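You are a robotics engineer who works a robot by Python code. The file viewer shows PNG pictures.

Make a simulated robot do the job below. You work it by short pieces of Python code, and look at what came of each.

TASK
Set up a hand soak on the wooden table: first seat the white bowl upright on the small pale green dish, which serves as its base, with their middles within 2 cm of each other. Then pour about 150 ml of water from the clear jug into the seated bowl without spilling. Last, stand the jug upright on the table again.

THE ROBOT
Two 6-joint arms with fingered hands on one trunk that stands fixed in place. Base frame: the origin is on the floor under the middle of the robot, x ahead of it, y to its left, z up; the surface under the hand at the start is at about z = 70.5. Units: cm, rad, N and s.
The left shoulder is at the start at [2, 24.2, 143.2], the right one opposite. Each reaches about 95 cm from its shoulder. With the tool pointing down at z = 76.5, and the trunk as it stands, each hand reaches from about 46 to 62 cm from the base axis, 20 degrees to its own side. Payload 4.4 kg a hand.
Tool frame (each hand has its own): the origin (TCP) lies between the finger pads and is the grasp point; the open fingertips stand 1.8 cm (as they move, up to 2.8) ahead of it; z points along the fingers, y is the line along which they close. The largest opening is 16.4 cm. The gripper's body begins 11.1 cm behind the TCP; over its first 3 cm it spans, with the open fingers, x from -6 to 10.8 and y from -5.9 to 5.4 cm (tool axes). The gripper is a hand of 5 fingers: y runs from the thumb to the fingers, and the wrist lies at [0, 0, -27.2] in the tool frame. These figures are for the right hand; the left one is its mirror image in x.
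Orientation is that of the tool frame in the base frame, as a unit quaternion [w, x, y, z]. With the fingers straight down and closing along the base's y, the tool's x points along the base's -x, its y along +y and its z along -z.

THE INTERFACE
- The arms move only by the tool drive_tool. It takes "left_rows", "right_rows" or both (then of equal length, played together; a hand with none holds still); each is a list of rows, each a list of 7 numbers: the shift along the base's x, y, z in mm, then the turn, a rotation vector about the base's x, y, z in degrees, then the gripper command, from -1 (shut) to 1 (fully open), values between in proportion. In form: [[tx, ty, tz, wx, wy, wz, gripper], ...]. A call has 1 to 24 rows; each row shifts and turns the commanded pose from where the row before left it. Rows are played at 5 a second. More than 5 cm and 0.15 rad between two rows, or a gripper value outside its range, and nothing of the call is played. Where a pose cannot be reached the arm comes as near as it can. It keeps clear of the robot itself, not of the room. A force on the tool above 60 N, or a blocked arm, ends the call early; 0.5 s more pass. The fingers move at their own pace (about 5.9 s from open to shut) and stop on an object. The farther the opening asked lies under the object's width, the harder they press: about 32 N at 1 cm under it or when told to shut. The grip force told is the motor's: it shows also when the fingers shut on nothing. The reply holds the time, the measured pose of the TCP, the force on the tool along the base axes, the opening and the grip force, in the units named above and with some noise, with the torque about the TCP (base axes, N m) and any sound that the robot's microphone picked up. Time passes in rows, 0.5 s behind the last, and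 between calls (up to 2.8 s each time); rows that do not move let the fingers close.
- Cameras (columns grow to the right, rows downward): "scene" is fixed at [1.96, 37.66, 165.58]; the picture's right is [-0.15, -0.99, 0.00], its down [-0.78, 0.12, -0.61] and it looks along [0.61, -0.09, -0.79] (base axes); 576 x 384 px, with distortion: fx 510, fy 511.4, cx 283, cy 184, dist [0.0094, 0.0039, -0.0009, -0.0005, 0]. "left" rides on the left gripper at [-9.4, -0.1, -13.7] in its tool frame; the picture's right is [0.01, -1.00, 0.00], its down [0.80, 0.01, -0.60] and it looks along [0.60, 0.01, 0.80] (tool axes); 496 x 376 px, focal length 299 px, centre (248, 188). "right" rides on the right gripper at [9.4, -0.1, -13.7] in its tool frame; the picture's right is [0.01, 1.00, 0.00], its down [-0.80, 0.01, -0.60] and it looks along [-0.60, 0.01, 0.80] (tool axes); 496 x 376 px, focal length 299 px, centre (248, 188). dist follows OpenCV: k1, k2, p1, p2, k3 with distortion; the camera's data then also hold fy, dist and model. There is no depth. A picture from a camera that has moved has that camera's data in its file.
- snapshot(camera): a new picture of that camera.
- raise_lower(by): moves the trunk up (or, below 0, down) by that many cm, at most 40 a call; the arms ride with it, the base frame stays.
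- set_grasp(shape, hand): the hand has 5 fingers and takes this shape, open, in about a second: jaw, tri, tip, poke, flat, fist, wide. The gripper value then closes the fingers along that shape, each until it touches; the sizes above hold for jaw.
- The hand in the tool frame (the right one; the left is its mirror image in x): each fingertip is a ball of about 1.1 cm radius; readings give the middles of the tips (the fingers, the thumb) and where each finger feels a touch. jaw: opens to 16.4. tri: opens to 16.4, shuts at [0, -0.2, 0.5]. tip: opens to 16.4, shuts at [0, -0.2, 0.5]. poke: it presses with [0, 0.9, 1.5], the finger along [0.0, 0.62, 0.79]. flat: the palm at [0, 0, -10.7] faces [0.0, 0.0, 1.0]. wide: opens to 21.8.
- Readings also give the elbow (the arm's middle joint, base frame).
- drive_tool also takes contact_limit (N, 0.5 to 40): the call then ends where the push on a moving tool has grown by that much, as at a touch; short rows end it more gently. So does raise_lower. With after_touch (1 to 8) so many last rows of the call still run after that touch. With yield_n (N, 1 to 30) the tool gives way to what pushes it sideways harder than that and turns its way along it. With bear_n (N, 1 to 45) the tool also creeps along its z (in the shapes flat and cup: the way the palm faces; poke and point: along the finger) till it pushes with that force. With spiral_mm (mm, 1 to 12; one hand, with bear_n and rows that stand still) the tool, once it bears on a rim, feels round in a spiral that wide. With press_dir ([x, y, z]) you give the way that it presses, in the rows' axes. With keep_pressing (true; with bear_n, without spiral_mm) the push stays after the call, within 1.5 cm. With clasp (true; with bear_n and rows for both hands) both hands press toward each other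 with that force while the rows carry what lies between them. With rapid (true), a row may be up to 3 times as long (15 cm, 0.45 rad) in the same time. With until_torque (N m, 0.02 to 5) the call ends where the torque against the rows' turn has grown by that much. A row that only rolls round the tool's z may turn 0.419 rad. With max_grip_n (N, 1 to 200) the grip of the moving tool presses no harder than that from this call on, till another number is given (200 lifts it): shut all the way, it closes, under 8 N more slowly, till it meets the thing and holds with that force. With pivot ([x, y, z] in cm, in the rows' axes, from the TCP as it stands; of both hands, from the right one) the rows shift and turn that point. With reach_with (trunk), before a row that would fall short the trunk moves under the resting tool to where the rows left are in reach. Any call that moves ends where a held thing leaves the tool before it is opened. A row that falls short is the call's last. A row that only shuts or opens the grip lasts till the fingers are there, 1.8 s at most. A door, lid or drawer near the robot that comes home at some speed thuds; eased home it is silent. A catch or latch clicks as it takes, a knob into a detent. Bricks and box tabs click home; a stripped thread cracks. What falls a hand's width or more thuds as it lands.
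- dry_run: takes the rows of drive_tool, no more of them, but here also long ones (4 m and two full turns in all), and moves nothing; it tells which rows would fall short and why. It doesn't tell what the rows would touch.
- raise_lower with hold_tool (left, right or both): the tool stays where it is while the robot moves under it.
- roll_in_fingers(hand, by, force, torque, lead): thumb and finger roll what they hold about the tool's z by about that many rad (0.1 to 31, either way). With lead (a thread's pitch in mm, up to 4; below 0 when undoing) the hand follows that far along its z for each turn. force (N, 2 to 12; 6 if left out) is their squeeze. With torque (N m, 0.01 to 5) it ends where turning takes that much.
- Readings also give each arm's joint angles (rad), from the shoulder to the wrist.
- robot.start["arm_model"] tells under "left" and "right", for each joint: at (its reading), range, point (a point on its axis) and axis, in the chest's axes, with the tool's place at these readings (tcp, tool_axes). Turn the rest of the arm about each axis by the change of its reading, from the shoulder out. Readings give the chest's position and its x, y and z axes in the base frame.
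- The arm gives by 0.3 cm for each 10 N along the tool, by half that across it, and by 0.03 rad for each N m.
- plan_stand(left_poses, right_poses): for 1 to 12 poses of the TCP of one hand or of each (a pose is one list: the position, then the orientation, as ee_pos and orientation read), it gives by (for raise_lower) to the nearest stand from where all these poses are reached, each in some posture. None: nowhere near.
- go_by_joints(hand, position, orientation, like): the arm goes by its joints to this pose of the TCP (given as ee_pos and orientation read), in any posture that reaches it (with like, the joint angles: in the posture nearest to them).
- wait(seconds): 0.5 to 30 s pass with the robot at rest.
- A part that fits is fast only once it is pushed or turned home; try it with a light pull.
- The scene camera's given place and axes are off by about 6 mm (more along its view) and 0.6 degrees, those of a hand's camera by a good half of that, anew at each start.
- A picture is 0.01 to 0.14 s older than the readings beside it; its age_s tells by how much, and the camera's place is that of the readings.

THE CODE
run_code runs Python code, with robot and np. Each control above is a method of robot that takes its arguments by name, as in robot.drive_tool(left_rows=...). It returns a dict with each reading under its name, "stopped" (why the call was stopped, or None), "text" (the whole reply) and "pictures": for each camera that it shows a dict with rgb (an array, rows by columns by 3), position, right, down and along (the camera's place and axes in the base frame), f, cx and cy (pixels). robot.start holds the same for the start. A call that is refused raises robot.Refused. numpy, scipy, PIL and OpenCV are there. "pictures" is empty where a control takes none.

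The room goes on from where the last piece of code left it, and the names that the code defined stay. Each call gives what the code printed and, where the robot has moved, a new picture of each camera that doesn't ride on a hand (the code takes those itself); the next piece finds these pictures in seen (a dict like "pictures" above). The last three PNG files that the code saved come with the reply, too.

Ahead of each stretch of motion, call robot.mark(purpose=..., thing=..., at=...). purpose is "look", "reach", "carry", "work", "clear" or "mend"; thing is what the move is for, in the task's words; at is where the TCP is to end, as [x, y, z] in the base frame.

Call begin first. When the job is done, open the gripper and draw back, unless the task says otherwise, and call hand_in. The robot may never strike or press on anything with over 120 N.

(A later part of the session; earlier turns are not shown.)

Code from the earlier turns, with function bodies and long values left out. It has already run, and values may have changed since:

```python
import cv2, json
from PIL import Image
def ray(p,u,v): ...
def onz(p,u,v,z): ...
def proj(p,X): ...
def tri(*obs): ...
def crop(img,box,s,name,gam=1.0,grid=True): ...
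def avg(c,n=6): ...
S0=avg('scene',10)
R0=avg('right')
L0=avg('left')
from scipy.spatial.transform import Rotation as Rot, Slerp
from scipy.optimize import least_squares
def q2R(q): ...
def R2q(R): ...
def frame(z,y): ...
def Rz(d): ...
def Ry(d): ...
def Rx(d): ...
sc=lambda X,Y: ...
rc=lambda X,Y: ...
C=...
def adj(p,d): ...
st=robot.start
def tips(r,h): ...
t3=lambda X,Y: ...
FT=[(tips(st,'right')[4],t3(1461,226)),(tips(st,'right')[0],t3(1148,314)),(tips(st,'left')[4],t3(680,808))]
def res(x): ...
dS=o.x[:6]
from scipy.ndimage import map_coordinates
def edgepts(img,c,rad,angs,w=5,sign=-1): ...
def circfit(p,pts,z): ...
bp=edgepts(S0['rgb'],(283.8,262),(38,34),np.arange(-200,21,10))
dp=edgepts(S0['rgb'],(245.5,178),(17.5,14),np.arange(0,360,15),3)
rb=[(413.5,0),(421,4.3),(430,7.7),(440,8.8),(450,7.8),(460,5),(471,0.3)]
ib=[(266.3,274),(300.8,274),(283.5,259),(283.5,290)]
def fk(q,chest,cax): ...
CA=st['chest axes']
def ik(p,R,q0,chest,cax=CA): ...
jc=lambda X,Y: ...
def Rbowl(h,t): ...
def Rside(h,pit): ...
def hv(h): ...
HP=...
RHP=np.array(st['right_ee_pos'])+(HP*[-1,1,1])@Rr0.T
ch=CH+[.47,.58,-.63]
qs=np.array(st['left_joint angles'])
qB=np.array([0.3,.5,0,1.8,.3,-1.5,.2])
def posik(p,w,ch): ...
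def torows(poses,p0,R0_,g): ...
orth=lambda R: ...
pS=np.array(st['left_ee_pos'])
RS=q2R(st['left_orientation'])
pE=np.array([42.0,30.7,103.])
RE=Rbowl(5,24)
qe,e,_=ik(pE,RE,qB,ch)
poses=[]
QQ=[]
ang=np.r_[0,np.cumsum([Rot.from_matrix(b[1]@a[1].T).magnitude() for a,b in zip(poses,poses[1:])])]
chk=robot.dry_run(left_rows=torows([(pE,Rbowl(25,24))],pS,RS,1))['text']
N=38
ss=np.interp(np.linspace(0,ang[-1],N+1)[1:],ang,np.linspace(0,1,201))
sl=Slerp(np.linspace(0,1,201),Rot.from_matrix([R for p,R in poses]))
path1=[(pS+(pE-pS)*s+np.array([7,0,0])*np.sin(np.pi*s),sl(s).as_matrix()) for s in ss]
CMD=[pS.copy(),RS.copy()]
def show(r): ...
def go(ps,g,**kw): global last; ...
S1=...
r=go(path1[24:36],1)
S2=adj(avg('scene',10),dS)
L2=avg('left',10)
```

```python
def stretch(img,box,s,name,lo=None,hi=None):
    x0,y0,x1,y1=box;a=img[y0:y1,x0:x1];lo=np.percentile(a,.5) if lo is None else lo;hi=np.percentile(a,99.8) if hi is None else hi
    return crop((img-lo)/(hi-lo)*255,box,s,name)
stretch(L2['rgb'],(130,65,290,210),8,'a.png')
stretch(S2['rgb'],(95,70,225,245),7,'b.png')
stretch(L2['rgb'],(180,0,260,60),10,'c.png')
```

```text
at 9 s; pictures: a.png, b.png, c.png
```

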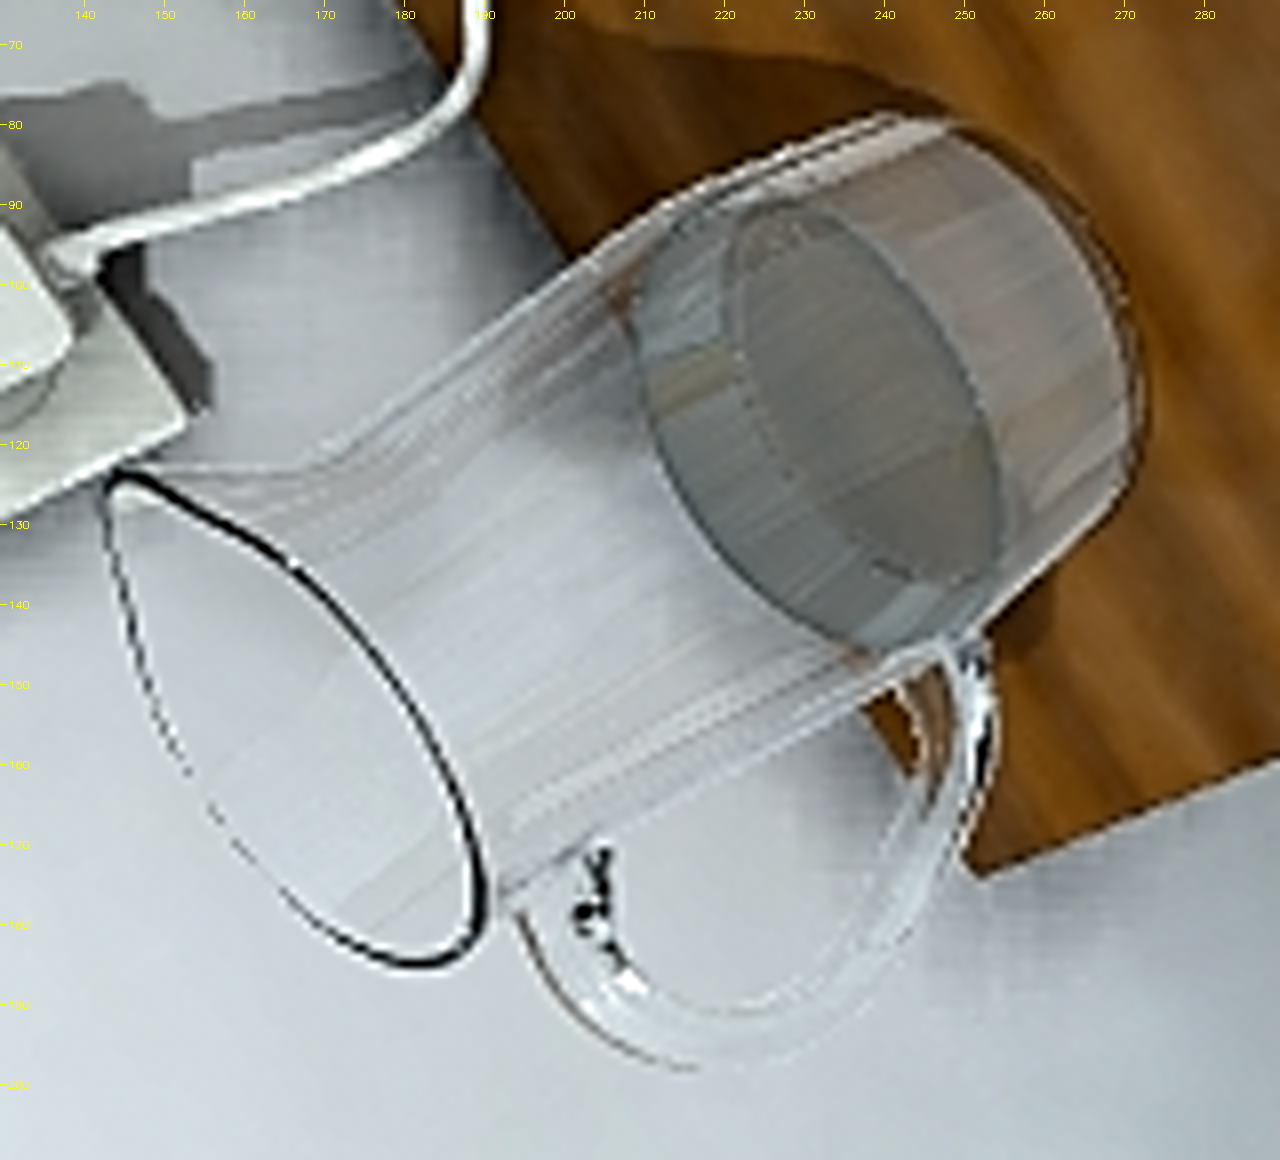

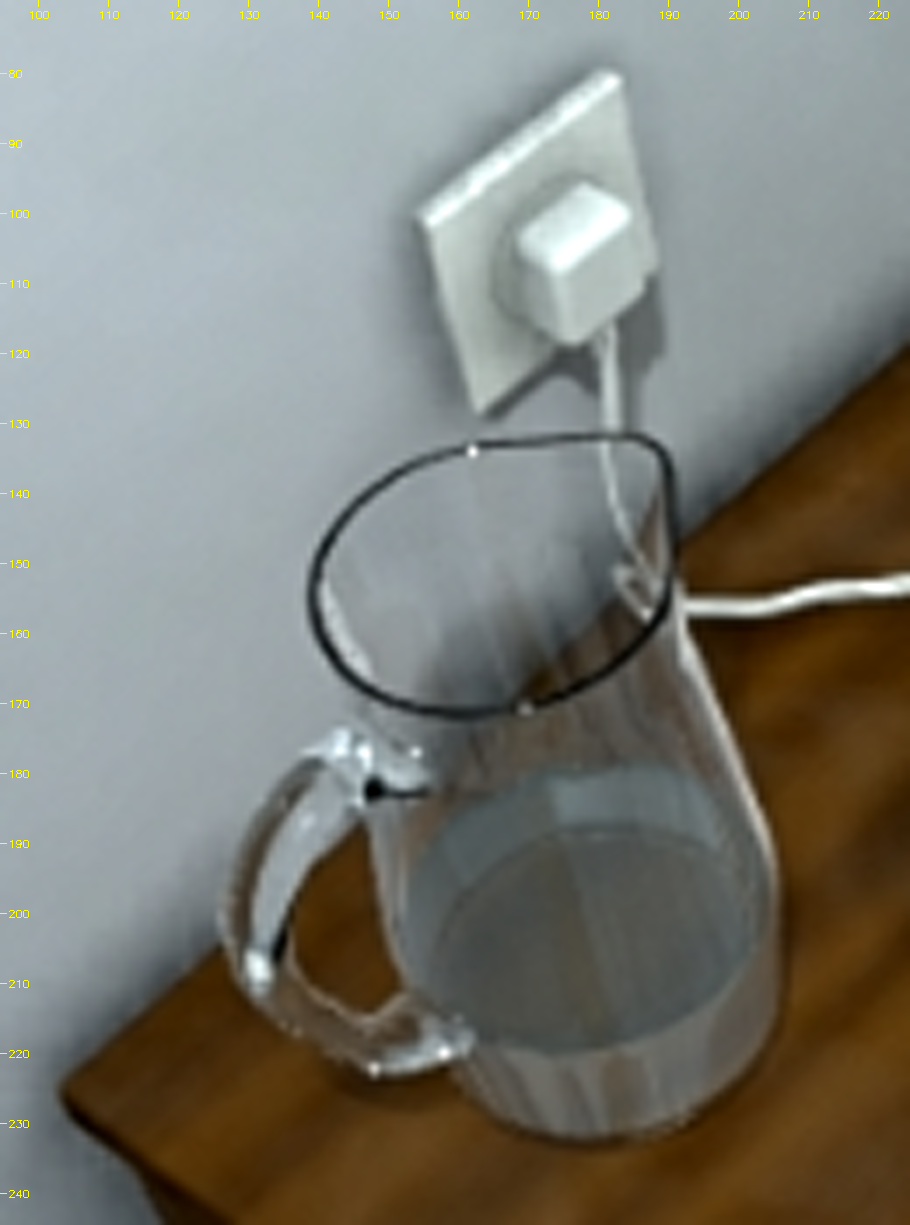

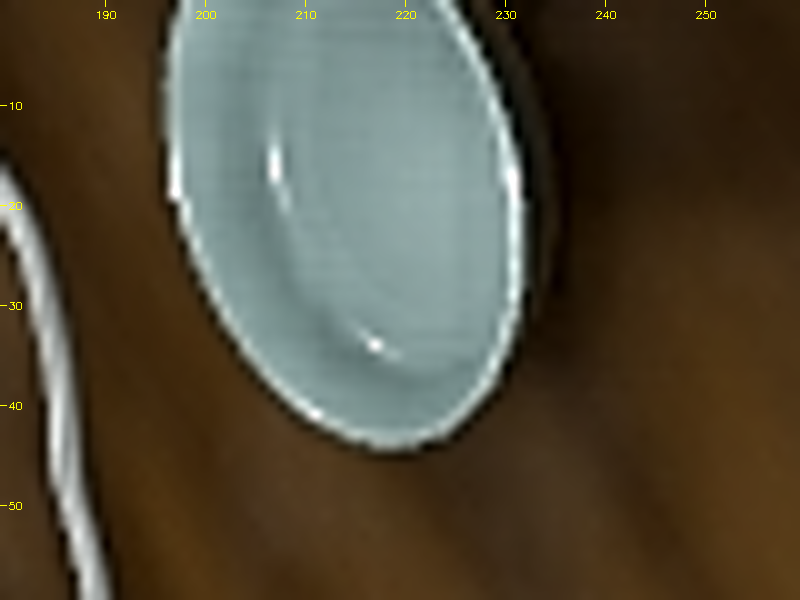

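```python
def adjL(p,d):
    B=np.stack([p['right'],p['down'],p['along']],1);return adj(p,np.r_[B@d[:3],B@d[3:6]])
def rays(p,uv):
    uv=np.array(uv,float).reshape(-1,2)
    K=np.array([[p['f'],0,p['cx']],[0,p.get('fy',p['f']),p['cy']],[0,0,1.]])
    n=cv2.undistortPoints(uv[:,None].copy(),K,np.array(p.get('dist',np.zeros(5)),float))[:,0]
    return p['along']+n[:,:1]*p['right']+n[:,1:]*p['down']
def onzs(p,uv,z):
    d=rays(p,uv);return p['position']+d*((z-p['position'][2])/d[:,2:])
def cres(p,uv,c,R,z):
    uv=np.array(uv,float);f=lambda w:np.linalg.norm(onzs(p,w,z)[:,:2]-c,axis=1)-R
    a=f(uv);return a/np.hypot(f(uv+[.5,0])-a,f(uv+[0,.5])-a)*.5
def circ(c,R,z,a=np.arange(0,360,5)): return np.stack([c[0]+R*np.cos(np.radians(a)),c[1]+R*np.sin(np.radians(a)),np.full(len(a),z)],1)
def snapedge(img,pts,cen,w=5,chn=2,sign=-1):
    g=img[:,:,chn];out=[]
    for q in np.array(pts,float):
        n=q-cen;n/=np.linalg.norm(n);s=np.arange(-w,w,.1);P_=q+s[:,None]*n
        if P_.min()<0 or P_[:,0].max()>g.shape[1]-1 or P_[:,1].max()>g.shape[0]-1: continue
        v=map_coordinates(g,[P_[:,1],P_[:,0]],order=3);out.append(P_[np.argmax(sign*np.gradient(v))])
    return np.array(out)
cc=lambda box,s,pts:np.array(pts,float)/s+np.array(box[:2])-.5
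bp2=snapedge(L2['rgb'],cc((0,0),3,[(880,20),(883,90),(903,160),(945,215),(1000,248),(1060,258),(1130,243),(1195,203),(1250,140),(1283,70)]),np.array([362,20]),3)
ib2=cc((0,0),3,[(1040,10),(1043,55),(1070,98),(1120,112),(1170,92),(1203,50),(1214,10)])
dp2=cc((180,0),10,[(172,5),(163,100),(172,210),(207,310),(270,395),(330,437),(390,450),(450,434),(500,380),(522,290),(521,180),(492,70),(452,3)])
jr2=cc((130,65),8,[(340,612),(410,700),(455,790),(481,890),(465,950),(420,965),(350,943),(283,890),(215,812),(165,730)])
jrS=cc((95,70),7,[(430,460),(370,497),(325,555),(315,600),(335,660),(390,700),(460,714),(560,697),(620,660)])
jw2=cc((130,65),8,[(637,330),(648,420),(700,530),(780,605),(880,648),(960,625),(1004,520),(975,380),(900,270),(780,201),(700,210),(655,265)])
jwS=cc((95,70),7,[(405,930),(440,850),(520,790),(620,765),(710,790),(765,880),(740,970),(660,1030),(560,1052),(480,1040)])
jb2=cc((130,65),8,[(960,125),(1040,172),(1110,260),(1145,370),(1140,450)])
jbS=cc((95,70),7,[(480,1100),(530,1130),(590,1138),(660,1124),(730,1083),(770,1030)])
ji2=cc((130,65),8,[(733,235),(722,300),(740,400),(790,490),(880,567),(950,582)])
jiS=cc((95,70),7,[(437,955),(470,890),(540,843),(620,826),(700,842),(745,885)])
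PC=[(cc((95,70),7,(428,226)),cc((0,0),3,(352,405))),(cc((95,70),7,(620,82)),cc((0,0),3,(269,291))),(cc((95,70),7,(478,413)),cc((130,65),8,(187,424)))]
FT=FT[:3]
def res2(x):
    S=adj(S0,x[:6]);Rr=adj(R0,x[6:12]);L=adjL(L0,x[12:18]);Lb=adj(adjL(L2,x[12:18]),x[36:42]);zt=x[18]
    r=list(x[:3]/.5)+list(x[3:6]/.5)+list(x[6:9]/.25)+list(x[9:12]/.3)+list(x[12:15]/.25)+list(x[15:18]/.3)+[(zt-70.5)/.5]+list(x[36:42]/.05)
    for a,b,h in C:
        if h is None:
            X,_=tri((S,*sc(*a)),(Rr,*rc(*b)));r+=list((proj(S,X)[0]-sc(*a))/.4)
        else:
            X=onz(Rr,*rc(*b),zt+h);r+=list((proj(S,X)[0]-sc(*a))/.6)
    X=onz(L,364,69,zt);r+=list((proj(S,X)[0]-t3(838,1074))/1.2)
    X=onz(Lb,*cc((130,65),8,(975,878)),zt);r+=list((proj(S,X)[0]-cc((95,70),7,(58,1090)))/1)
    for a,b in PC:
        X,_=tri((S,*a),(Lb,*b));r+=list((proj(S,X)[0]-a)/.5)
    for X,uv in FT: r+=list((proj(S,X)[0]-uv)/2.5)
    b=x[19:23];d=x[23:27];j=x[27:29]
    for p,uv,c,R,z,sg in [(S,bp,b[:2],b[2],b[3],.8),(Lb,bp2,b[:2],b[2],b[3],.6),(Rr,rb,b[:2],b[2],b[3],1),(S,dp,d[:2],d[2],d[3],.8),(Lb,dp2,d[:2],d[2],d[3],.6),(S,jrS,j,x[29],x[30],.6),(Lb,jr2,j,x[29],x[30],.6),(S,jwS,j,x[31],x[32],.8),(Lb,jw2,j,x[31],x[32],.6),(S,jbS,j,x[33],zt+.2,1),(Lb,jb2,j,x[33],zt+.2,1),(S,ib,b[:2],x[34],x[35],.7),(Lb,ib2,b[:2],x[34],x[35],.8)]:
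        r+=list(cres(p,uv,c,R,z)/sg)
    return np.array(r)
x0=np.r_[dS,np.zeros(12),70.3,50.2,31.4,7.5,77,75.3,36.9,4.05,72.4,69.5,52,5,90.5,5.5,76,5.4,3.5,71,np.zeros(6)]
o2=least_squares(res2,x0);x=o2.x;print(o2.cost,len(o2.fun),np.abs(o2.fun).max());sd=np.sqrt(np.diag(np.linalg.inv(o2.jac.T@o2.jac)))
for n,a,b in [('S',0,6),('R',6,12),('L',12,18),('zt',18,19),('bowl',19,23),('dish',23,27),('jug',27,34),('bb',34,36)]: print(n,x[a:b],sd[a:b])
dS=x[:6];dR=x[6:12];dL=x[12:18];ZT=x[18];BC=x[19:21];DC=x[23:25];JC=x[27:29]
S=adj(S0,dS);Lb=adjL(L2,dL)
print('jug inner bottom',least_squares(lambda y:np.r_[cres(S,jiS,JC,*y),cres(Lb,ji2,JC,*y)],[5,71]).x)
print('spout',tri((S,*cc((95,70),7,(660,445))),(Lb,*cc((130,65),8,(115,480)))))
def silh(p,uv,c):
    # radius against height from silhouette points (closest approach of each ray to the axis)
    d=rays(p,uv);o=p['position'];t=((c-o[:2])@d[:,:2].T)/(d[:,:2]**2).sum(1);X=o+d*t[:,None]
    return np.c_[np.linalg.norm(X[:,:2]-c,axis=1),X[:,2]-ZT]
print(silh(Lb,cc((130,65),8,[(880,115),(780,150),(700,187),(620,235),(520,305),(420,385),(330,455),(1110,512),(1050,565),(990,615),(870,700),(740,775),(620,835),(500,900)]),JC))
def onplane(p,uv,c,az):
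    n=np.r_[hv(az+90),0];d=rays(p,uv);t=((np.r_[c,0]-p['position'])@n)/(d@n);X=p['position']+d*t[:,None];return np.c_[(X[:,:2]-c)@hv(az),X[:,2]-ZT],X
h2=cc((130,65),8,[(560,880),(580,960),(640,1020),(720,1043),(800,1020),(870,950),(930,840),(960,750),(940,680)])
hS=cc((95,70),7,[(400,775),(340,772),(285,820),(255,900),(265,970),(310,1020),(380,1050),(440,1030)])
for az in [128,132,136,140]:
    a,X=onplane(Lb,h2,JC,az);print(az,a.round(1).tolist());print('   ',onplane(S,hS,JC,az)[0].round(1).tolist())
```

```text
30.216496865506322 211 2.5176419912157795
S [-0.36  0.44  0.2   0.12  0.39  0.5 ] [0.31 0.3  0.33 0.16 0.18 0.19]
R [-0.19 -0.02  0.25  0.08 -0.   -0.34] [0.19 0.2  0.19 0.2  0.21 0.2 ]
L [-0.13  0.04  0.63 -0.31  0.42 -0.09] [0.17 0.18 0.16 0.19 0.19 0.19]
zt [70.3] [0.28]
bowl [49.91 31.3   7.55 76.96] [0.19 0.14 0.05 0.27]
dish [74.6  36.71  4.05 73.05] [0.36 0.18 0.04 0.36]
jug [68.53 51.7   4.87 91.48  5.52 76.18  5.19] [0.27 0.2  0.05 0.22 0.04 0.28 0.14]
bb [ 3.49 71.02] [0.04 0.31]
jug inner bottom [ 5.03 73.68]
spout (array([72.77, 47.1 , 91.46]), [np.float64(0.07048673430216122), np.float64(0.07048673430216833)])
[[ 5.5  -0.43]
 [ 5.84  2.98]
 [ 5.94  5.64]
 [ 5.83  8.27]
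 [ 5.52 11.47]
 [ 5.06 14.58]
 [ 4.7  17.2 ]
 [ 5.48 -0.37]
 [ 5.65  2.31]
 [ 5.75  4.8 ]
 [ 5.67  9.15]
 [ 5.29 13.17]
 [ 4.82 16.46]
 [ 4.46 19.59]]
128 [[4.9, 17.7], [6.5, 18.3], [8.4, 17.8], [9.9, 16.4], [10.7, 14.4], [10.5, 11.8], [9.3, 8.7], [8.1, 6.6], [6.4, 6.1]]
    [[4.4, 16.4], [6.1, 18.1], [8.0, 17.7], [9.6, 15.6], [10.1, 12.7], [9.4, 9.5], [7.8, 6.2], [5.8, 5.1]]
132 [[4.9, 17.9], [6.5, 18.6], [8.2, 18.2], [9.7, 16.8], [10.5, 14.8], [10.3, 12.2], [9.2, 9.2], [7.9, 7.0], [6.3, 6.5]]
    [[4.6, 16.9], [6.2, 18.6], [8.2, 18.5], [9.8, 16.5], [10.3, 13.7], [9.7, 10.5], [8.0, 7.0], [6.0, 5.7]]
136 [[4.8, 18.1], [6.4, 18.8], [8.1, 18.5], [9.6, 17.2], [10.3, 15.3], [10.1, 12.7], [9.1, 9.7], [7.9, 7.5], [6.3, 6.8]]
    [[4.8, 17.3], [6.5, 19.2], [8.5, 19.2], [10.2, 17.5], [10.7, 14.8], [10.0, 11.5], [8.3, 7.9], [6.2, 6.4]]
140 [[4.8, 18.3], [6.4, 19.0], [8.1, 18.8], [9.5, 17.6], [10.2, 15.7], [10.0, 13.2], [9.0, 10.1], [7.8, 7.9], [6.3, 7.2]]
    [[5.0, 17.8], [6.8, 19.9], [8.9, 20.1], [10.6, 18.5], [11.1, 15.9], [10.4, 12.6], [8.7, 8.8], [6.5, 7.1]]
at 9 s; pictures: none, as the robot has not moved
```

```python
AZ=-47.4;HJ=21.2;LIP=np.array([6.26,0,HJ])
def jugpose(lip,tilt,az=AZ):
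    R=Rz(az)@Ry(tilt);return np.array(lip)-R@LIP,R
J0=(np.r_[JC,ZT],Rz(AZ))
RG=Rside(59,15);pG=np.r_[JC,ZT+10.5]-1.2*RG[:,2]
def tool_of(J,J0=J0,pG=pG,RG=RG):
    D=J[1]@J0[1].T;return J[0]+D@(pG-J0[0]),D@RG
for dz in [-20,-23,-26]:
    c=ch+[0,0,dz];print(dz)
    for n,p,R in [('pre',np.r_[BC-7.6*hv(8),80],Rbowl(8,24)),('g',np.r_[BC-5.6*hv(8),75.3],Rbowl(8,24)),('pl',np.r_[DC-5.6*hv(10),81],Rbowl(10,24)),('pl15',np.r_[DC-5.6*hv(10),81],Rbowl(10,15))]:
        q,e,pts=ik(p,R,qe,c);print(n,q,round(e,2),pts[3],pts[5])
    q=np.array([.5,.2,0,1,1.7,.9,.2])
    for n,(p,R) in [('jug',(pG,RG))]+[(t,tool_of(jugpose(np.r_[DC-2*hv(AZ),z],t))) for t,z in[(65,83),(75,82),(88,82)]]:
        q,e,pts=ik(p,R,q,c);print(n,p,q,round(e,2),pts[3],pts[5])
```

```text
-20
pre [-0.05  0.21  0.    2.27  0.14 -1.8   0.24] 0.0 [ 3.61 32.21 87.88] [ 31.44  28.7  104.85]
g [-0.06  0.18  0.    2.13  0.11 -1.64  0.2 ] 0.0 [ 3.19 30.94 87.63] [ 33.42  28.98 100.15]
pl [ 0.61  0.38  0.    1.3   0.28 -1.5   0.24] 0.0 [26.45 35.31 97.85] [ 58.2   33.81 105.85]
pl15 [ 0.74  0.39  0.    1.1   0.33 -1.59  0.21] 0.0 [ 29.95  34.72 101.19] [ 62.16  34.51 107.27]
jug [67.93 50.7  81.11] [ 0.47  0.17  0.    1.07  2.03  1.08 -0.08] 0.0 [21.97 29.2  92.84] [54.39 28.19 88.14]
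65 [64.36 46.2  83.99] [ 0.48  0.05  0.    0.82  1.4   1.26 -0.72] 0.0 [21.95 24.75 92.48] [52.25 22.15 80.24]
75 [64.6  45.94 85.04] [ 0.47  0.05  0.    0.81  1.33  1.26 -0.84] 0.0 [21.83 24.91 92.41] [51.95 22.47 79.7 ]
88 [65.26 45.22 87.57] [ 0.45  0.05  0.    0.87  1.25  1.22 -1.06] 0.0 [21.07 25.16 91.97] [51.65 22.8  80.4 ]
-23
pre [ 0.    0.26  0.    2.33  0.19 -1.9   0.3 ] 0.0 [ 5.56 33.9  85.41] [ 31.44  28.7  104.85]
g [-0.03  0.21  0.    2.19  0.14 -1.74  0.23] 0.0 [ 4.57 32.15 84.91] [ 33.42  28.98 100.15]
pl [ 0.64  0.4   0.    1.35  0.3  -1.57  0.26] 0.0 [27.1  35.86 95.7 ] [ 58.2   33.81 105.85]
pl15 [ 0.76  0.41  0.    1.15  0.34 -1.66  0.22] 0.0 [30.45 35.18 99.02] [ 62.16  34.51 107.27]
jug [67.93 50.7  81.11] [ 0.46  0.18  0.    1.17  2.08  1.12 -0.18] 0.0 [21.68 29.6  89.73] [54.39 28.19 88.14]
65 [64.36 46.2  83.99] [ 0.44  0.05  0.    0.98  1.43  1.23 -0.84] 0.0 [20.72 24.94 88.77] [52.25 22.15 80.24]
75 [64.6  45.94 85.04] [ 0.43  0.05  0.    0.97  1.36  1.22 -0.96] 0.0 [20.53 25.11 88.67] [51.95 22.47 79.7 ]
88 [65.26 45.22 87.57] [ 0.41  0.05  0.    1.02  1.29  1.18 -1.17] 0.0 [19.95 25.34 88.37] [51.65 22.8  80.4 ]
-26
pre [ 0.06  0.32  0.    2.37  0.26 -1.99  0.37] 0.0 [ 7.83 35.85 83.26] [ 31.44  28.7  104.85]
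g [ 0.02  0.25  0.    2.24  0.18 -1.83  0.28] 0.0 [ 6.25 33.59 82.39] [ 33.42  28.98 100.15]
pl [ 0.66  0.42  0.    1.39  0.32 -1.63  0.27] 0.0 [27.86 36.38 93.71] [ 58.2   33.81 105.85]
pl15 [ 0.79  0.43  0.    1.19  0.36 -1.72  0.23] 0.0 [31.05 35.61 97.01] [ 62.16  34.51 107.27]
jug [67.93 50.7  81.11] [ 0.46  0.19  0.    1.26  2.13  1.16 -0.27] 0.0 [21.69 30.02 86.81] [54.39 28.19 88.14]
65 [64.36 46.2  83.99] [ 0.42  0.05  0.    1.11  1.47  1.22 -0.95] 0.0 [20.01 25.08 85.39] [52.25 22.15 80.24]
75 [64.6  45.94 85.04] [ 0.41  0.05  0.    1.1   1.4   1.2  -1.07] 0.0 [19.76 25.25 85.27] [51.95 22.47 79.7 ]
88 [65.26 45.22 87.57] [ 0.39  0.05  0.    1.15  1.33  1.15 -1.28] 0.0 [19.31 25.48 85.04] [51.65 22.8  80.4 ]
at 9 s; pictures: none, as the robot has not moved
```

```python
def lin(p1,R1,n,p0=None,R0_=None,ease=False):
    p0=CMD[0] if p0 is None else p0;R0_=CMD[1] if R0_ is None else R0_
    sl=Slerp([0,1],Rot.from_matrix([R0_,R1]));s=np.arange(1,n+1)/n
    if ease: s=1-(1-s)**1.7
    return [(p0+(np.array(p1)-p0)*t,sl(t).as_matrix()) for t in s]
G=lambda gap:gap/8.2-1
r=go(lin(np.r_[BC-8.4*hv(8),102.5],Rbowl(8,24),3),G(6))
r=robot.raise_lower(by=-20);show(r);print(r['text']);last=r
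CMD[:]=[np.array(r['left_ee_pos']),q2R(r['left_orientation'])]
L3=adjL(avg('left',8),dL);r3=r
im=crop(L3['rgb'],(0,0,496,376),2,None,0.8,False)
def draw(im,p,X,s=2,col=(255,0,0),off=(0,0)):
    X=np.atleast_2d(X);X=X[(X-p['position'])@p['along']>1]
    if len(X)==0: return
    for u,v in proj(p,X): 
        if abs(u)<3000 and abs(v)<3000: cv2.circle(im,(int((u-off[0]+.5)*s),int((v-off[1]+.5)*s)),1,col,-1)
draw(im,L3,circ(BC,7.55,76.96));draw(im,L3,circ(BC,3.49,71.02));Image.fromarray(im).save('a.png')
R3=avg('right',4);crop(R3['rgb'],(0,0,496,376),2,'b.png',0.8,False);
```

```text
stopped None t 10.2
  ee_pos [41.52, 29.9, 102.67]
  orientation [0.136, 0.642, 0.737, 0.159]
  contact_force [-0.3, 0.2, 0.4]
  wrist_torque [0.0, 0.06, 0.03]
  finger_gap 11.74
  grip_force 0.1
  joint angles [-0.04, 0.237, 0.0, 2.351, 0.162, -1.878, 0.269]
  elbow [3.52, 32.52, 108.73]
  chest [0.81, 0.38, 143.09] right [62.34, 5.2, 109.74]
  err [-0.07 -0.23  0.17] [ 0.23 -0.13 -0.07]
stopped None t 13.6
  ee_pos [41.52, 29.97, 82.8]
  orientation [0.136, 0.643, 0.737, 0.156]
  contact_force [-0.2, -0.1, 0.1]
  wrist_torque [0.0, 0.02, 0.0]
  finger_gap 5.99
  grip_force 0.0
  joint angles [-0.03, 0.26, 0.0, 2.367, 0.187, -1.881, 0.295]
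  elbow [3.73, 33.54, 88.94]
  chest [1.23, 0.26, 123.07] right [62.19, 5.19, 89.23]
t: 13.6
left_ee_pos: [41.52, 29.97, 82.8]
left_orientation: [0.136, 0.643, 0.737, 0.156]
left_contact_force: [-0.2, -0.1, 0.1]
left_wrist_torque: [0.0, 0.02, 0.0]
left_finger_gap: 5.99
left_grip_force: 0.0
left_shape: jaw
left_fingertips: [[-4.31, 4.09, 0.6], [-1.32, 4.05, 0.61], [1.4, 4.08, 0.53], [4.3, 4.09, 0.62], [-0.01, -4.39, 0.36]]
left_joint angles: [-0.03, 0.26, 0.0, 2.367, 0.187, -1.881, 0.295]
left_elbow: [3.73, 33.54, 88.94]
right_ee_pos: [62.19, 5.19, 89.23]
right_orientation: [-0.005, 0.001, 1.0, -0.001]
right_contact_force: [-0.6, 0.2, 0.2]
right_wrist_torque: [0.0, -0.02, -0.03]
right_finger_gap: 16.39
right_grip_force: 0.0
right_shape: jaw
right_fingertips: [[4.29, 9.24, 0.64], [1.41, 9.36, 0.75], [-1.44, 9.28, 0.76], [-4.27, 9.33, 0.64], [-0.02, -9.59, 0.36]]
right_joint angles: [1.159, -0.218, 0.0, 0.845, 0.065, -1.899, -1.077]
right_elbow: [33.87, -10.13, 109.65]
trunk travel left (down, up): [-48.4, 25.8]
chest position: [1.23, 0.26, 123.07]
chest axes: [[0.9996, -0.0001, -0.0293], [0.0, 1.0, -0.0023], [0.0293, 0.0023, 0.9996]]
at 14 s; pictures: scene, a.png, b.png
```

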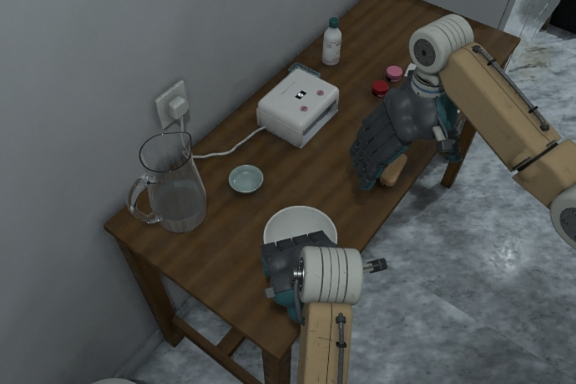

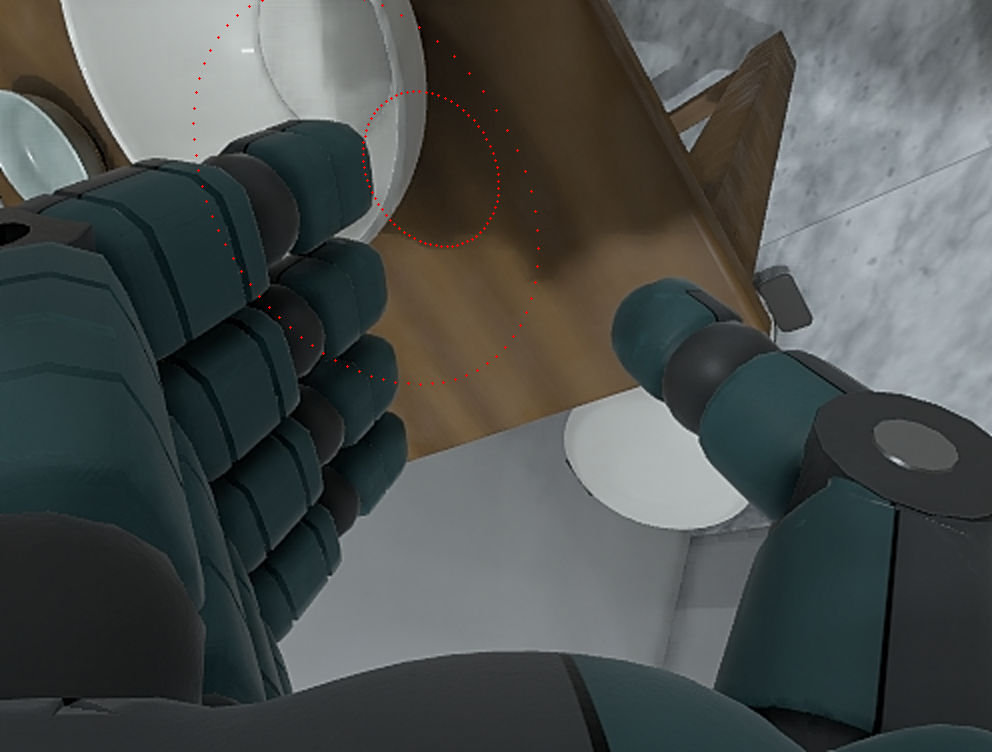

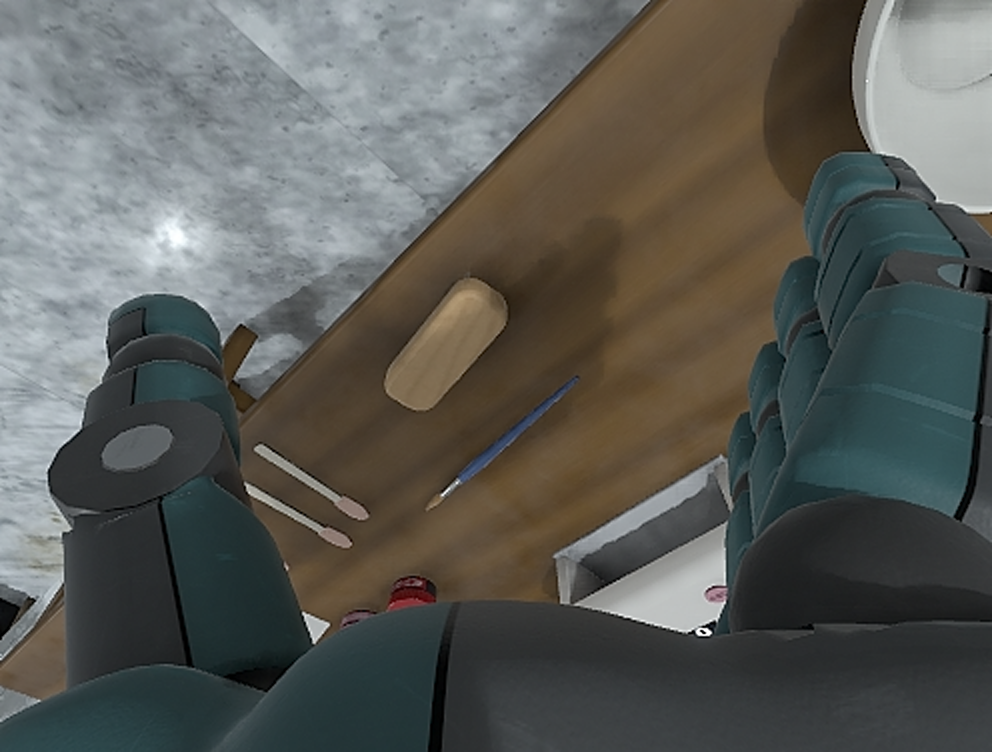

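```python
S3=adj(avg('scene',10),dS);L3=adjL(avg('left',8),dL)
R3a=adj(R3,dR)
bp3=edgepts(S3['rgb'],(300,238),(37,32),np.arange(-180,11,10),4)
c3,e=circfit(S3,bp3,76.96);print(c3,e)
pl=snapedge(L3['rgb'],cc((0,0),2,[(66,20),(80,65),(100,112),(120,147),(418,25),(426,70),(426,115),(416,165),(395,212)]),np.array([120,30]),4)
pr=snapedge(R3['rgb'],cc((0,0),2,[(860,20),(853,60),(854,100),(864,138),(950,205),(975,213)]),np.array([500,30]),4)
print(circfit(L3,pl,76.96),circfit(R3a,pr,76.96))
o=least_squares(lambda y:np.r_[cres(S3,bp3,y[:2],y[2],y[3]),cres(L3,pl[:4],y[:2],y[2],y[3]),cres(R3a,pr[-2:],y[:2],y[2],y[3])],[*c3,77]);print(o.x,o.fun)
d=np.abs(S3['rgb']-S2['rgb']).mean(2);Image.fromarray(np.clip(d*5,0,255).astype(np.uint8)).resize((1152,768)).save('a.png')
im=crop(L3['rgb'],(0,0,260,160),4,None,0.8,False)
for X in [circ(c3,7.55,76.96),circ(c3,3.49,71.02),circ(DC,4.05,73.05)]: draw(im,L3,X,4)
Image.fromarray(im).save('b.png')
im=crop(R3['rgb'],(376,0,496,130),6,None,0.8,False)
for X in [circ(c3,7.55,76.96),circ(c3,3.49,71.02)]: draw(im,R3a,X,6,off=(376,0))
Image.fromarray(im).save('c.png')
```

```text
[55.19 27.22  7.51] 0.02433789197256381
(array([55.06, 26.67,  8.01]), np.float64(0.12616610866388497)) (array([54.23, 27.3 ,  8.43]), np.float64(0.0859127874412531))
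[55.06 27.26  7.48 77.21] [-0.1  -0.07 -0.   -0.07 -0.05 -0.05 -0.08 -0.14 -0.06 -0.36 -0.04 -0.11 -0.09  0.03  0.14  0.05  0.06  0.07 -0.21  0.23 -0.29  0.15  0.01  0.07 -1.07  1.55]
at 14 s; pictures: a.png, b.png, c.png
```

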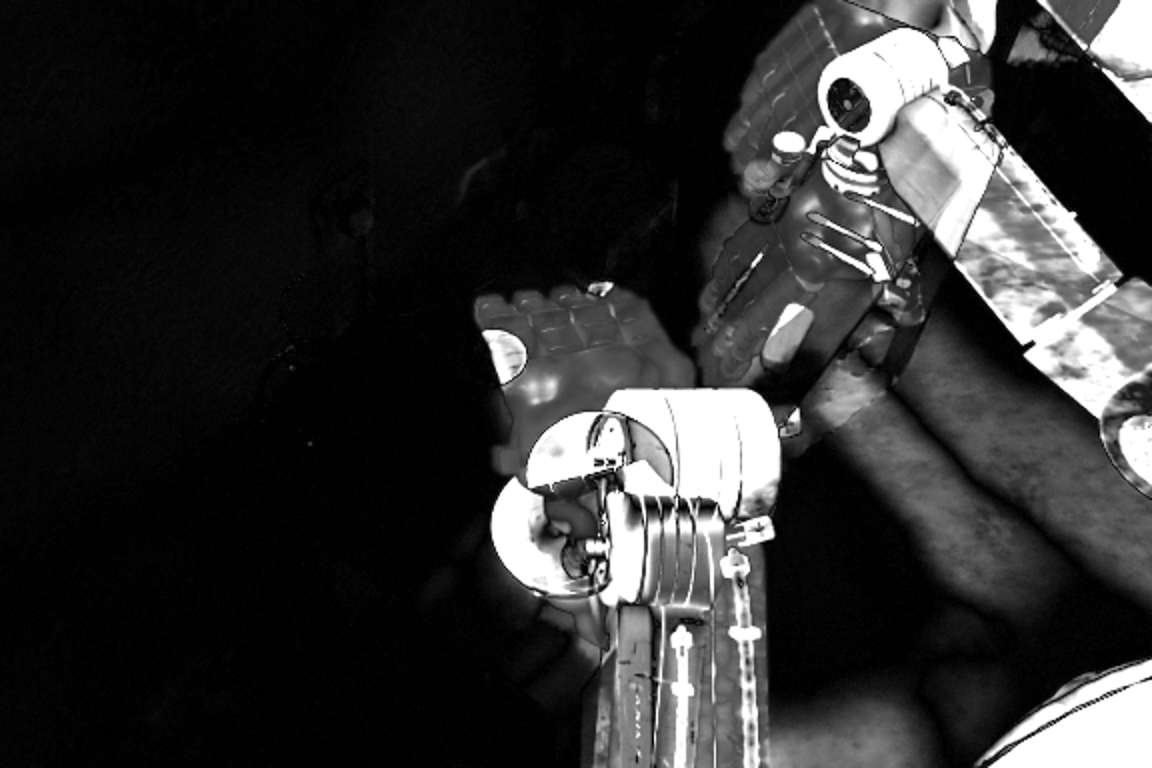

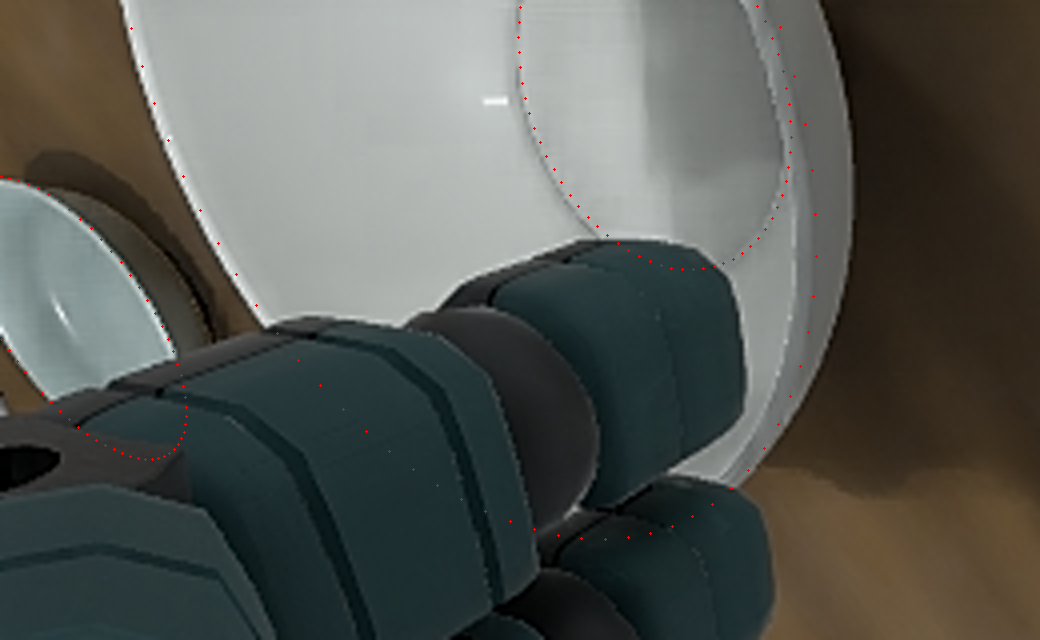

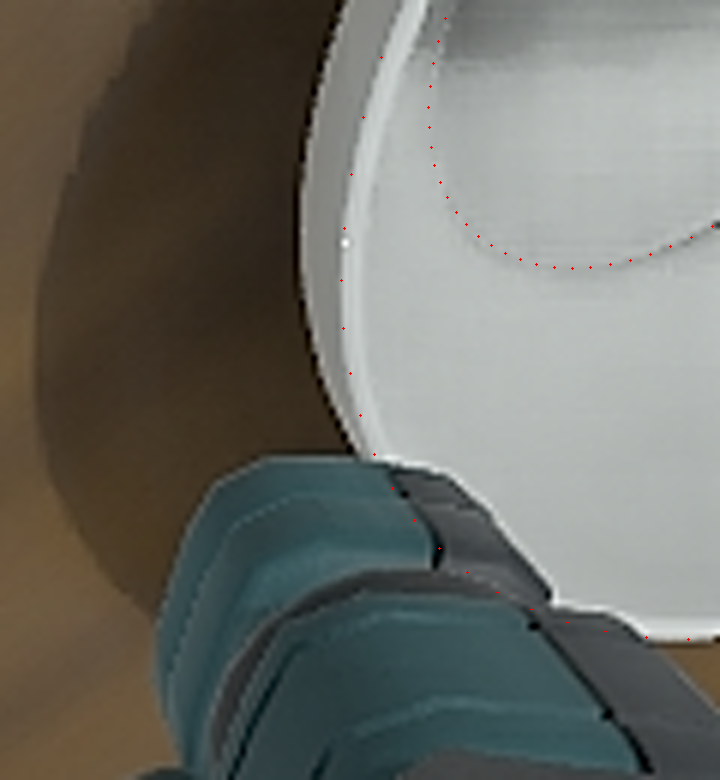

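```python
rimL3=cc((0,0),4,[(122,10),(140,80),(162,150),(195,220),(240,290),(752,10),(778,70),(795,150),(801,230),(797,310),(779,385),(748,447)])
rimR3=cc((376,0),6,[(410,5),(380,75),(357,160),(343,260),(343,340),(358,420),(620,637),(700,640)])
ibL3=cc((0,0),4,[(517,10),(516,70),(528,130),(558,190),(595,232)]);ibR3=cc((376,0),6,[(440,30),(429,110),(440,185),(490,245),(570,268),(650,255),(715,225)])
for p,a,b in[(L3,rimL3,ibL3),(R3a,rimR3,ibR3)]:
    o=least_squares(lambda y:np.r_[cres(p,a,y[:2],7.5,y[2]),cres(p,b,y[:2],3.49,y[3])],[55,27,77,71]);print(o.x,np.abs(o.fun).max())
    sil=cc((0,0),4,[(823,5),(841,70),(852,150),(851,230),(838,310),(812,385),(775,450)]) if p is L3 else cc((376,0),6,[(340,10),(317,80),(303,160),(301,240),(309,320),(330,395)])
    print([(h,round(np.linalg.norm(onzs(p,sil,o.x[2]-h)[:,:2]-o.x[:2],axis=1).min(),2)) for h in [0,.5,1,2,3,4,5,6,6.7]])
print([(h,round(np.linalg.norm(onzs(S,[(283.5,298.8)],76.96-h)[:,:2]-BC,axis=1).min(),2)) for h in [0,.5,1,2,3,4,5,6,6.7]])
stretch(L3['rgb'],(0,25,75,115),10,'a.png',0,110)
stretch(L2['rgb'],(180,0,260,60),10,'b.png',0,110)
```

```text
[55.44 27.32 76.97 70.93] 0.8565766060182354
[(0, np.float64(7.9)), (0.5, np.float64(7.77)), (1, np.float64(7.67)), (2, np.float64(7.31)), (3, np.float64(6.83)), (4, np.float64(6.27)), (5, np.float64(5.67)), (6, np.float64(5.08)), (6.7, np.float64(4.66))]
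[55.19 27.1  77.15 71.19] 1.0705732159183605
[(0, np.float64(7.81)), (0.5, np.float64(7.63)), (1, np.float64(7.46)), (2, np.float64(7.13)), (3, np.float64(6.68)), (4, np.float64(6.15)), (5, np.float64(5.63)), (6, np.float64(5.1)), (6.7, np.float64(4.73))]
[(0, np.float64(7.99)), (0.5, np.float64(7.76)), (1, np.float64(7.53)), (2, np.float64(7.08)), (3, np.float64(6.62)), (4, np.float64(6.16)), (5, np.float64(5.7)), (6, np.float64(5.24)), (6.7, np.float64(4.92))]
at 14 s; pictures: a.png, b.png
```

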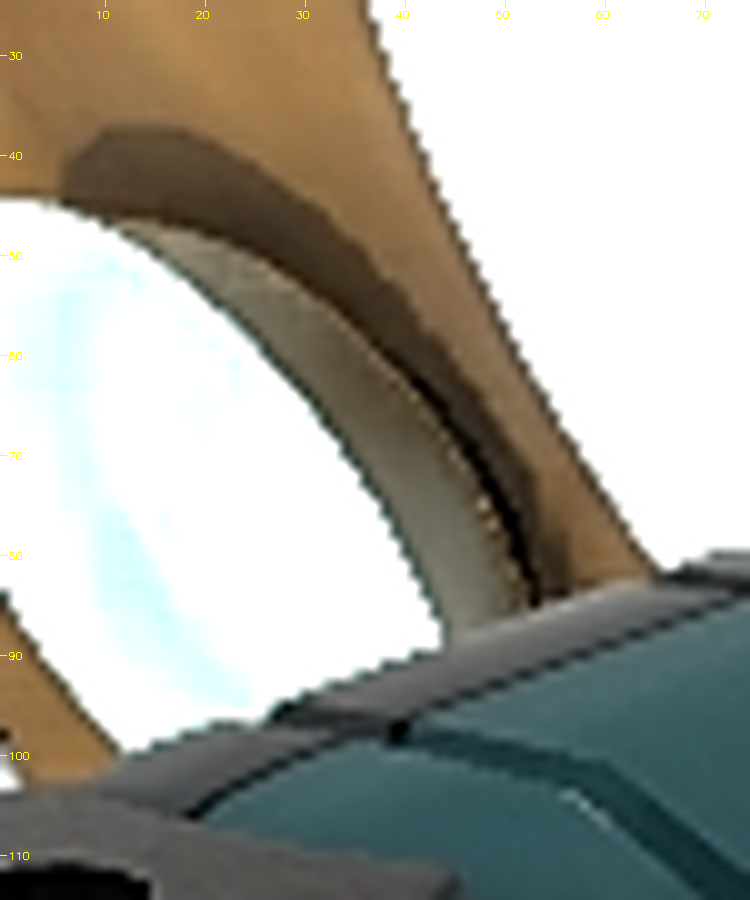

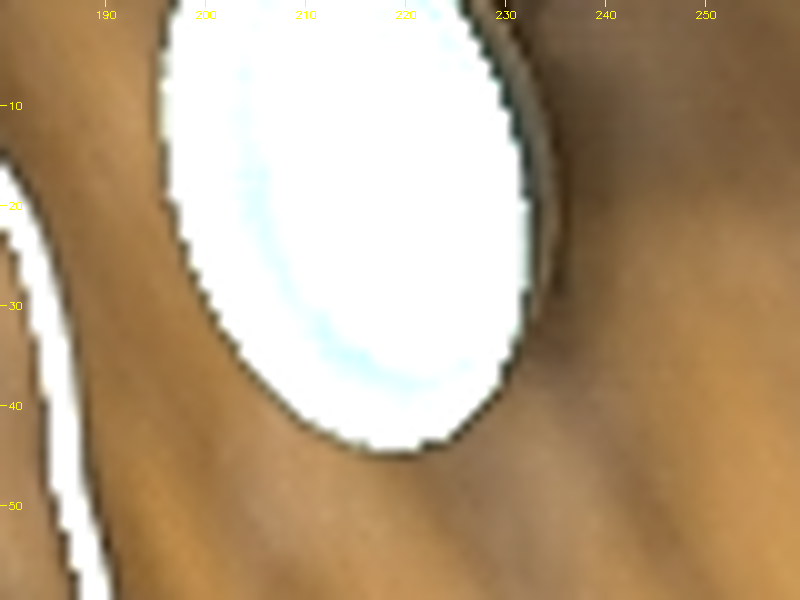

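```python
from scipy.interpolate import CubicSpline, PchipInterpolator
BC=np.array([55.25,27.25])
ch=np.array(last['chest position'])+[.47,.58,-.63];CA=last['chest axes']
print(fk(last['left_joint angles'],ch,CA)[0],last['left_ee_pos'])
def bez(pts,n,ease=True):
    pts=np.array(pts,float);s=np.arange(1,n+1)/n
    if ease: s=.5*s+.5*(1-(1-s)**2)
    out=[]
    for t in s:
        a=pts.copy()
        while len(a)>1: a=a[:-1]*(1-t)+a[1:]*t
        out.append(a[0])
    return out
RB=Rbowl(6,24);pB=np.r_[BC-5.9*hv(6),75.05]
pre=pB-3.6*RB[:,2]
robot.mark(purpose='reach',thing='white bowl',at=pB.tolist())
ps=list(zip(bez([CMD[0],pB-7*RB[:,2],pre],5),[R for p,R in lin(pre,RB,5)]))
r=go(ps,G(5.5))
L4=adjL(avg('left',4),dL)
im=crop(L4['rgb'],(0,0,496,376),2,None,0.8,False)
for X in [circ(BC,7.5,77),circ(BC,3.49,71.02),circ(DC,4.05,73.05)]: draw(im,L4,X,2)
Image.fromarray(im).save('a.png')
```

```text
[41.22 29.99 82.64] [41.52, 29.97, 82.8]
stopped None t 15.2
  ee_pos [47.84, 26.27, 78.29]
  orientation [0.137, 0.653, 0.729, 0.155]
  contact_force [-0.3, 0.3, -0.9]
  wrist_torque [-0.01, 0.0, 0.01]
  finger_gap 5.48
  grip_force 0.0
  joint angles [0.07, 0.065, 0.0, 2.114, 0.003, -1.74, 0.143]
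  elbow [7.55, 26.39, 88.01]
  chest [1.34, 0.26, 123.12] right [62.28, 5.3, 89.08]
  err [-0.09 -0.21 -0.05] [0.14 0.15 0.33]
at 15 s; pictures: scene, a.png
```

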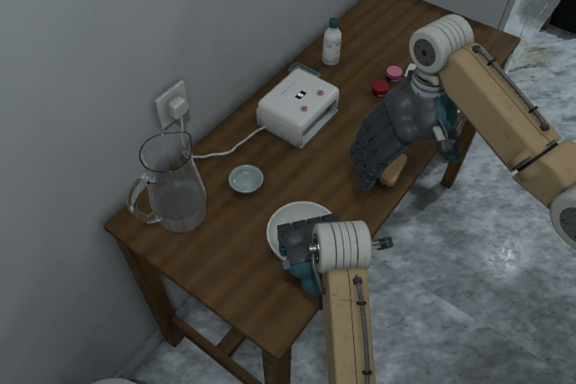

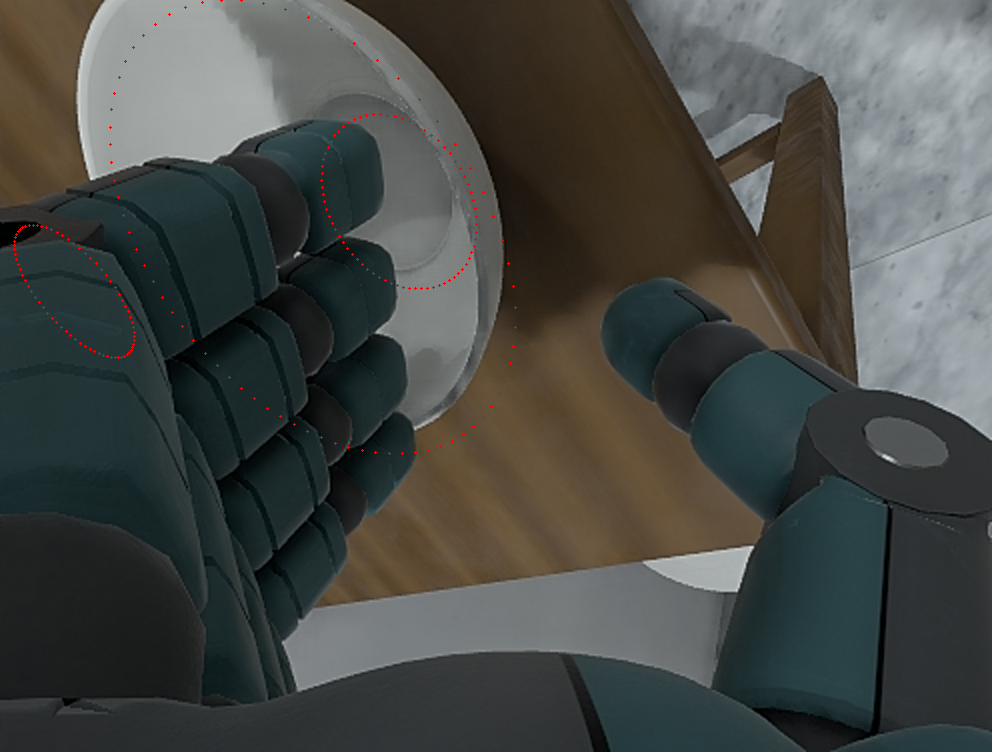

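```python
def bowl_scene(c0,z=77,angs=np.arange(-40,111,10)):
    p=adj(avg('scene',6),dS);pts=snapedge(p['rgb'],proj(p,circ(c0,7.5,z,angs)),proj(p,np.r_[c0,z])[0],4)
    o=least_squares(lambda y:cres(p,pts,y,7.5,z),c0,loss='soft_l1',f_scale=.3);return o.x,np.abs(o.fun).max()
a=bowl_scene(BC+[.9,-.8]);print(a)
r=robot.wait(seconds=1);print(r['text']);last=r
b=bowl_scene(a[0]);print(b)
L4=adjL(avg('left',4),dL)
im=crop(L4['rgb'],(0,0,496,376),2,None,0.8,False)
for X in [circ(b[0],7.5,77),circ(b[0],3.49,71.02)]: draw(im,L4,X,2)
Image.fromarray(im).save('a.png')
```

```text
(array([56.18, 26.46]), np.float64(0.2945722826880891))
t: 16.2
left_ee_pos: [47.86, 26.29, 78.34]
left_orientation: [0.137, 0.653, 0.729, 0.155]
left_contact_force: [0.4, 0.1, 0.2]
left_mean force: [-0.24, 0.08, -0.18]
left_wrist_torque: [-0.02, 0.04, 0.02]
left_finger_gap: 5.48
left_grip_force: 0.0
left_shape: jaw
left_fingertips: [[-4.29, 3.87, 0.62], [-1.43, 3.8, 0.67], [1.37, 3.82, 0.57], [4.39, 3.77, 0.59], [-0.04, -4.1, 0.32]]
left_joint angles: [0.072, 0.066, 0.0, 2.115, 0.005, -1.74, 0.143]
left_elbow: [7.5, 26.61, 88.1]
right_ee_pos: [62.3, 5.3, 89.08]
right_orientation: [-0.005, 0.001, 1.0, -0.001]
right_contact_force: [-0.8, 0.8, -0.1]
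right_mean force: [0.03, 0.1, 0.0]
right_wrist_torque: [0.0, -0.02, 0.0]
right_finger_gap: 16.39
right_grip_force: 0.1
right_shape: jaw
right_fingertips: [[4.29, 9.24, 0.64], [1.41, 9.36, 0.75], [-1.44, 9.28, 0.76], [-4.27, 9.33, 0.64], [-0.02, -9.59, 0.36]]
right_joint angles: [1.161, -0.218, 0.0, 0.843, 0.063, -1.897, -1.075]
right_elbow: [33.96, -9.69, 109.43]
trunk travel left (down, up): [-48.4, 25.8]
chest position: [1.34, 0.25, 123.12]
chest axes: [[0.9995, -0.0001, -0.0301], [0.0, 1.0, -0.002], [0.0301, 0.002, 0.9995]]
(array([56.18, 26.46]), np.float64(0.2943861825246072))
at 16 s; pictures: scene, a.png
```

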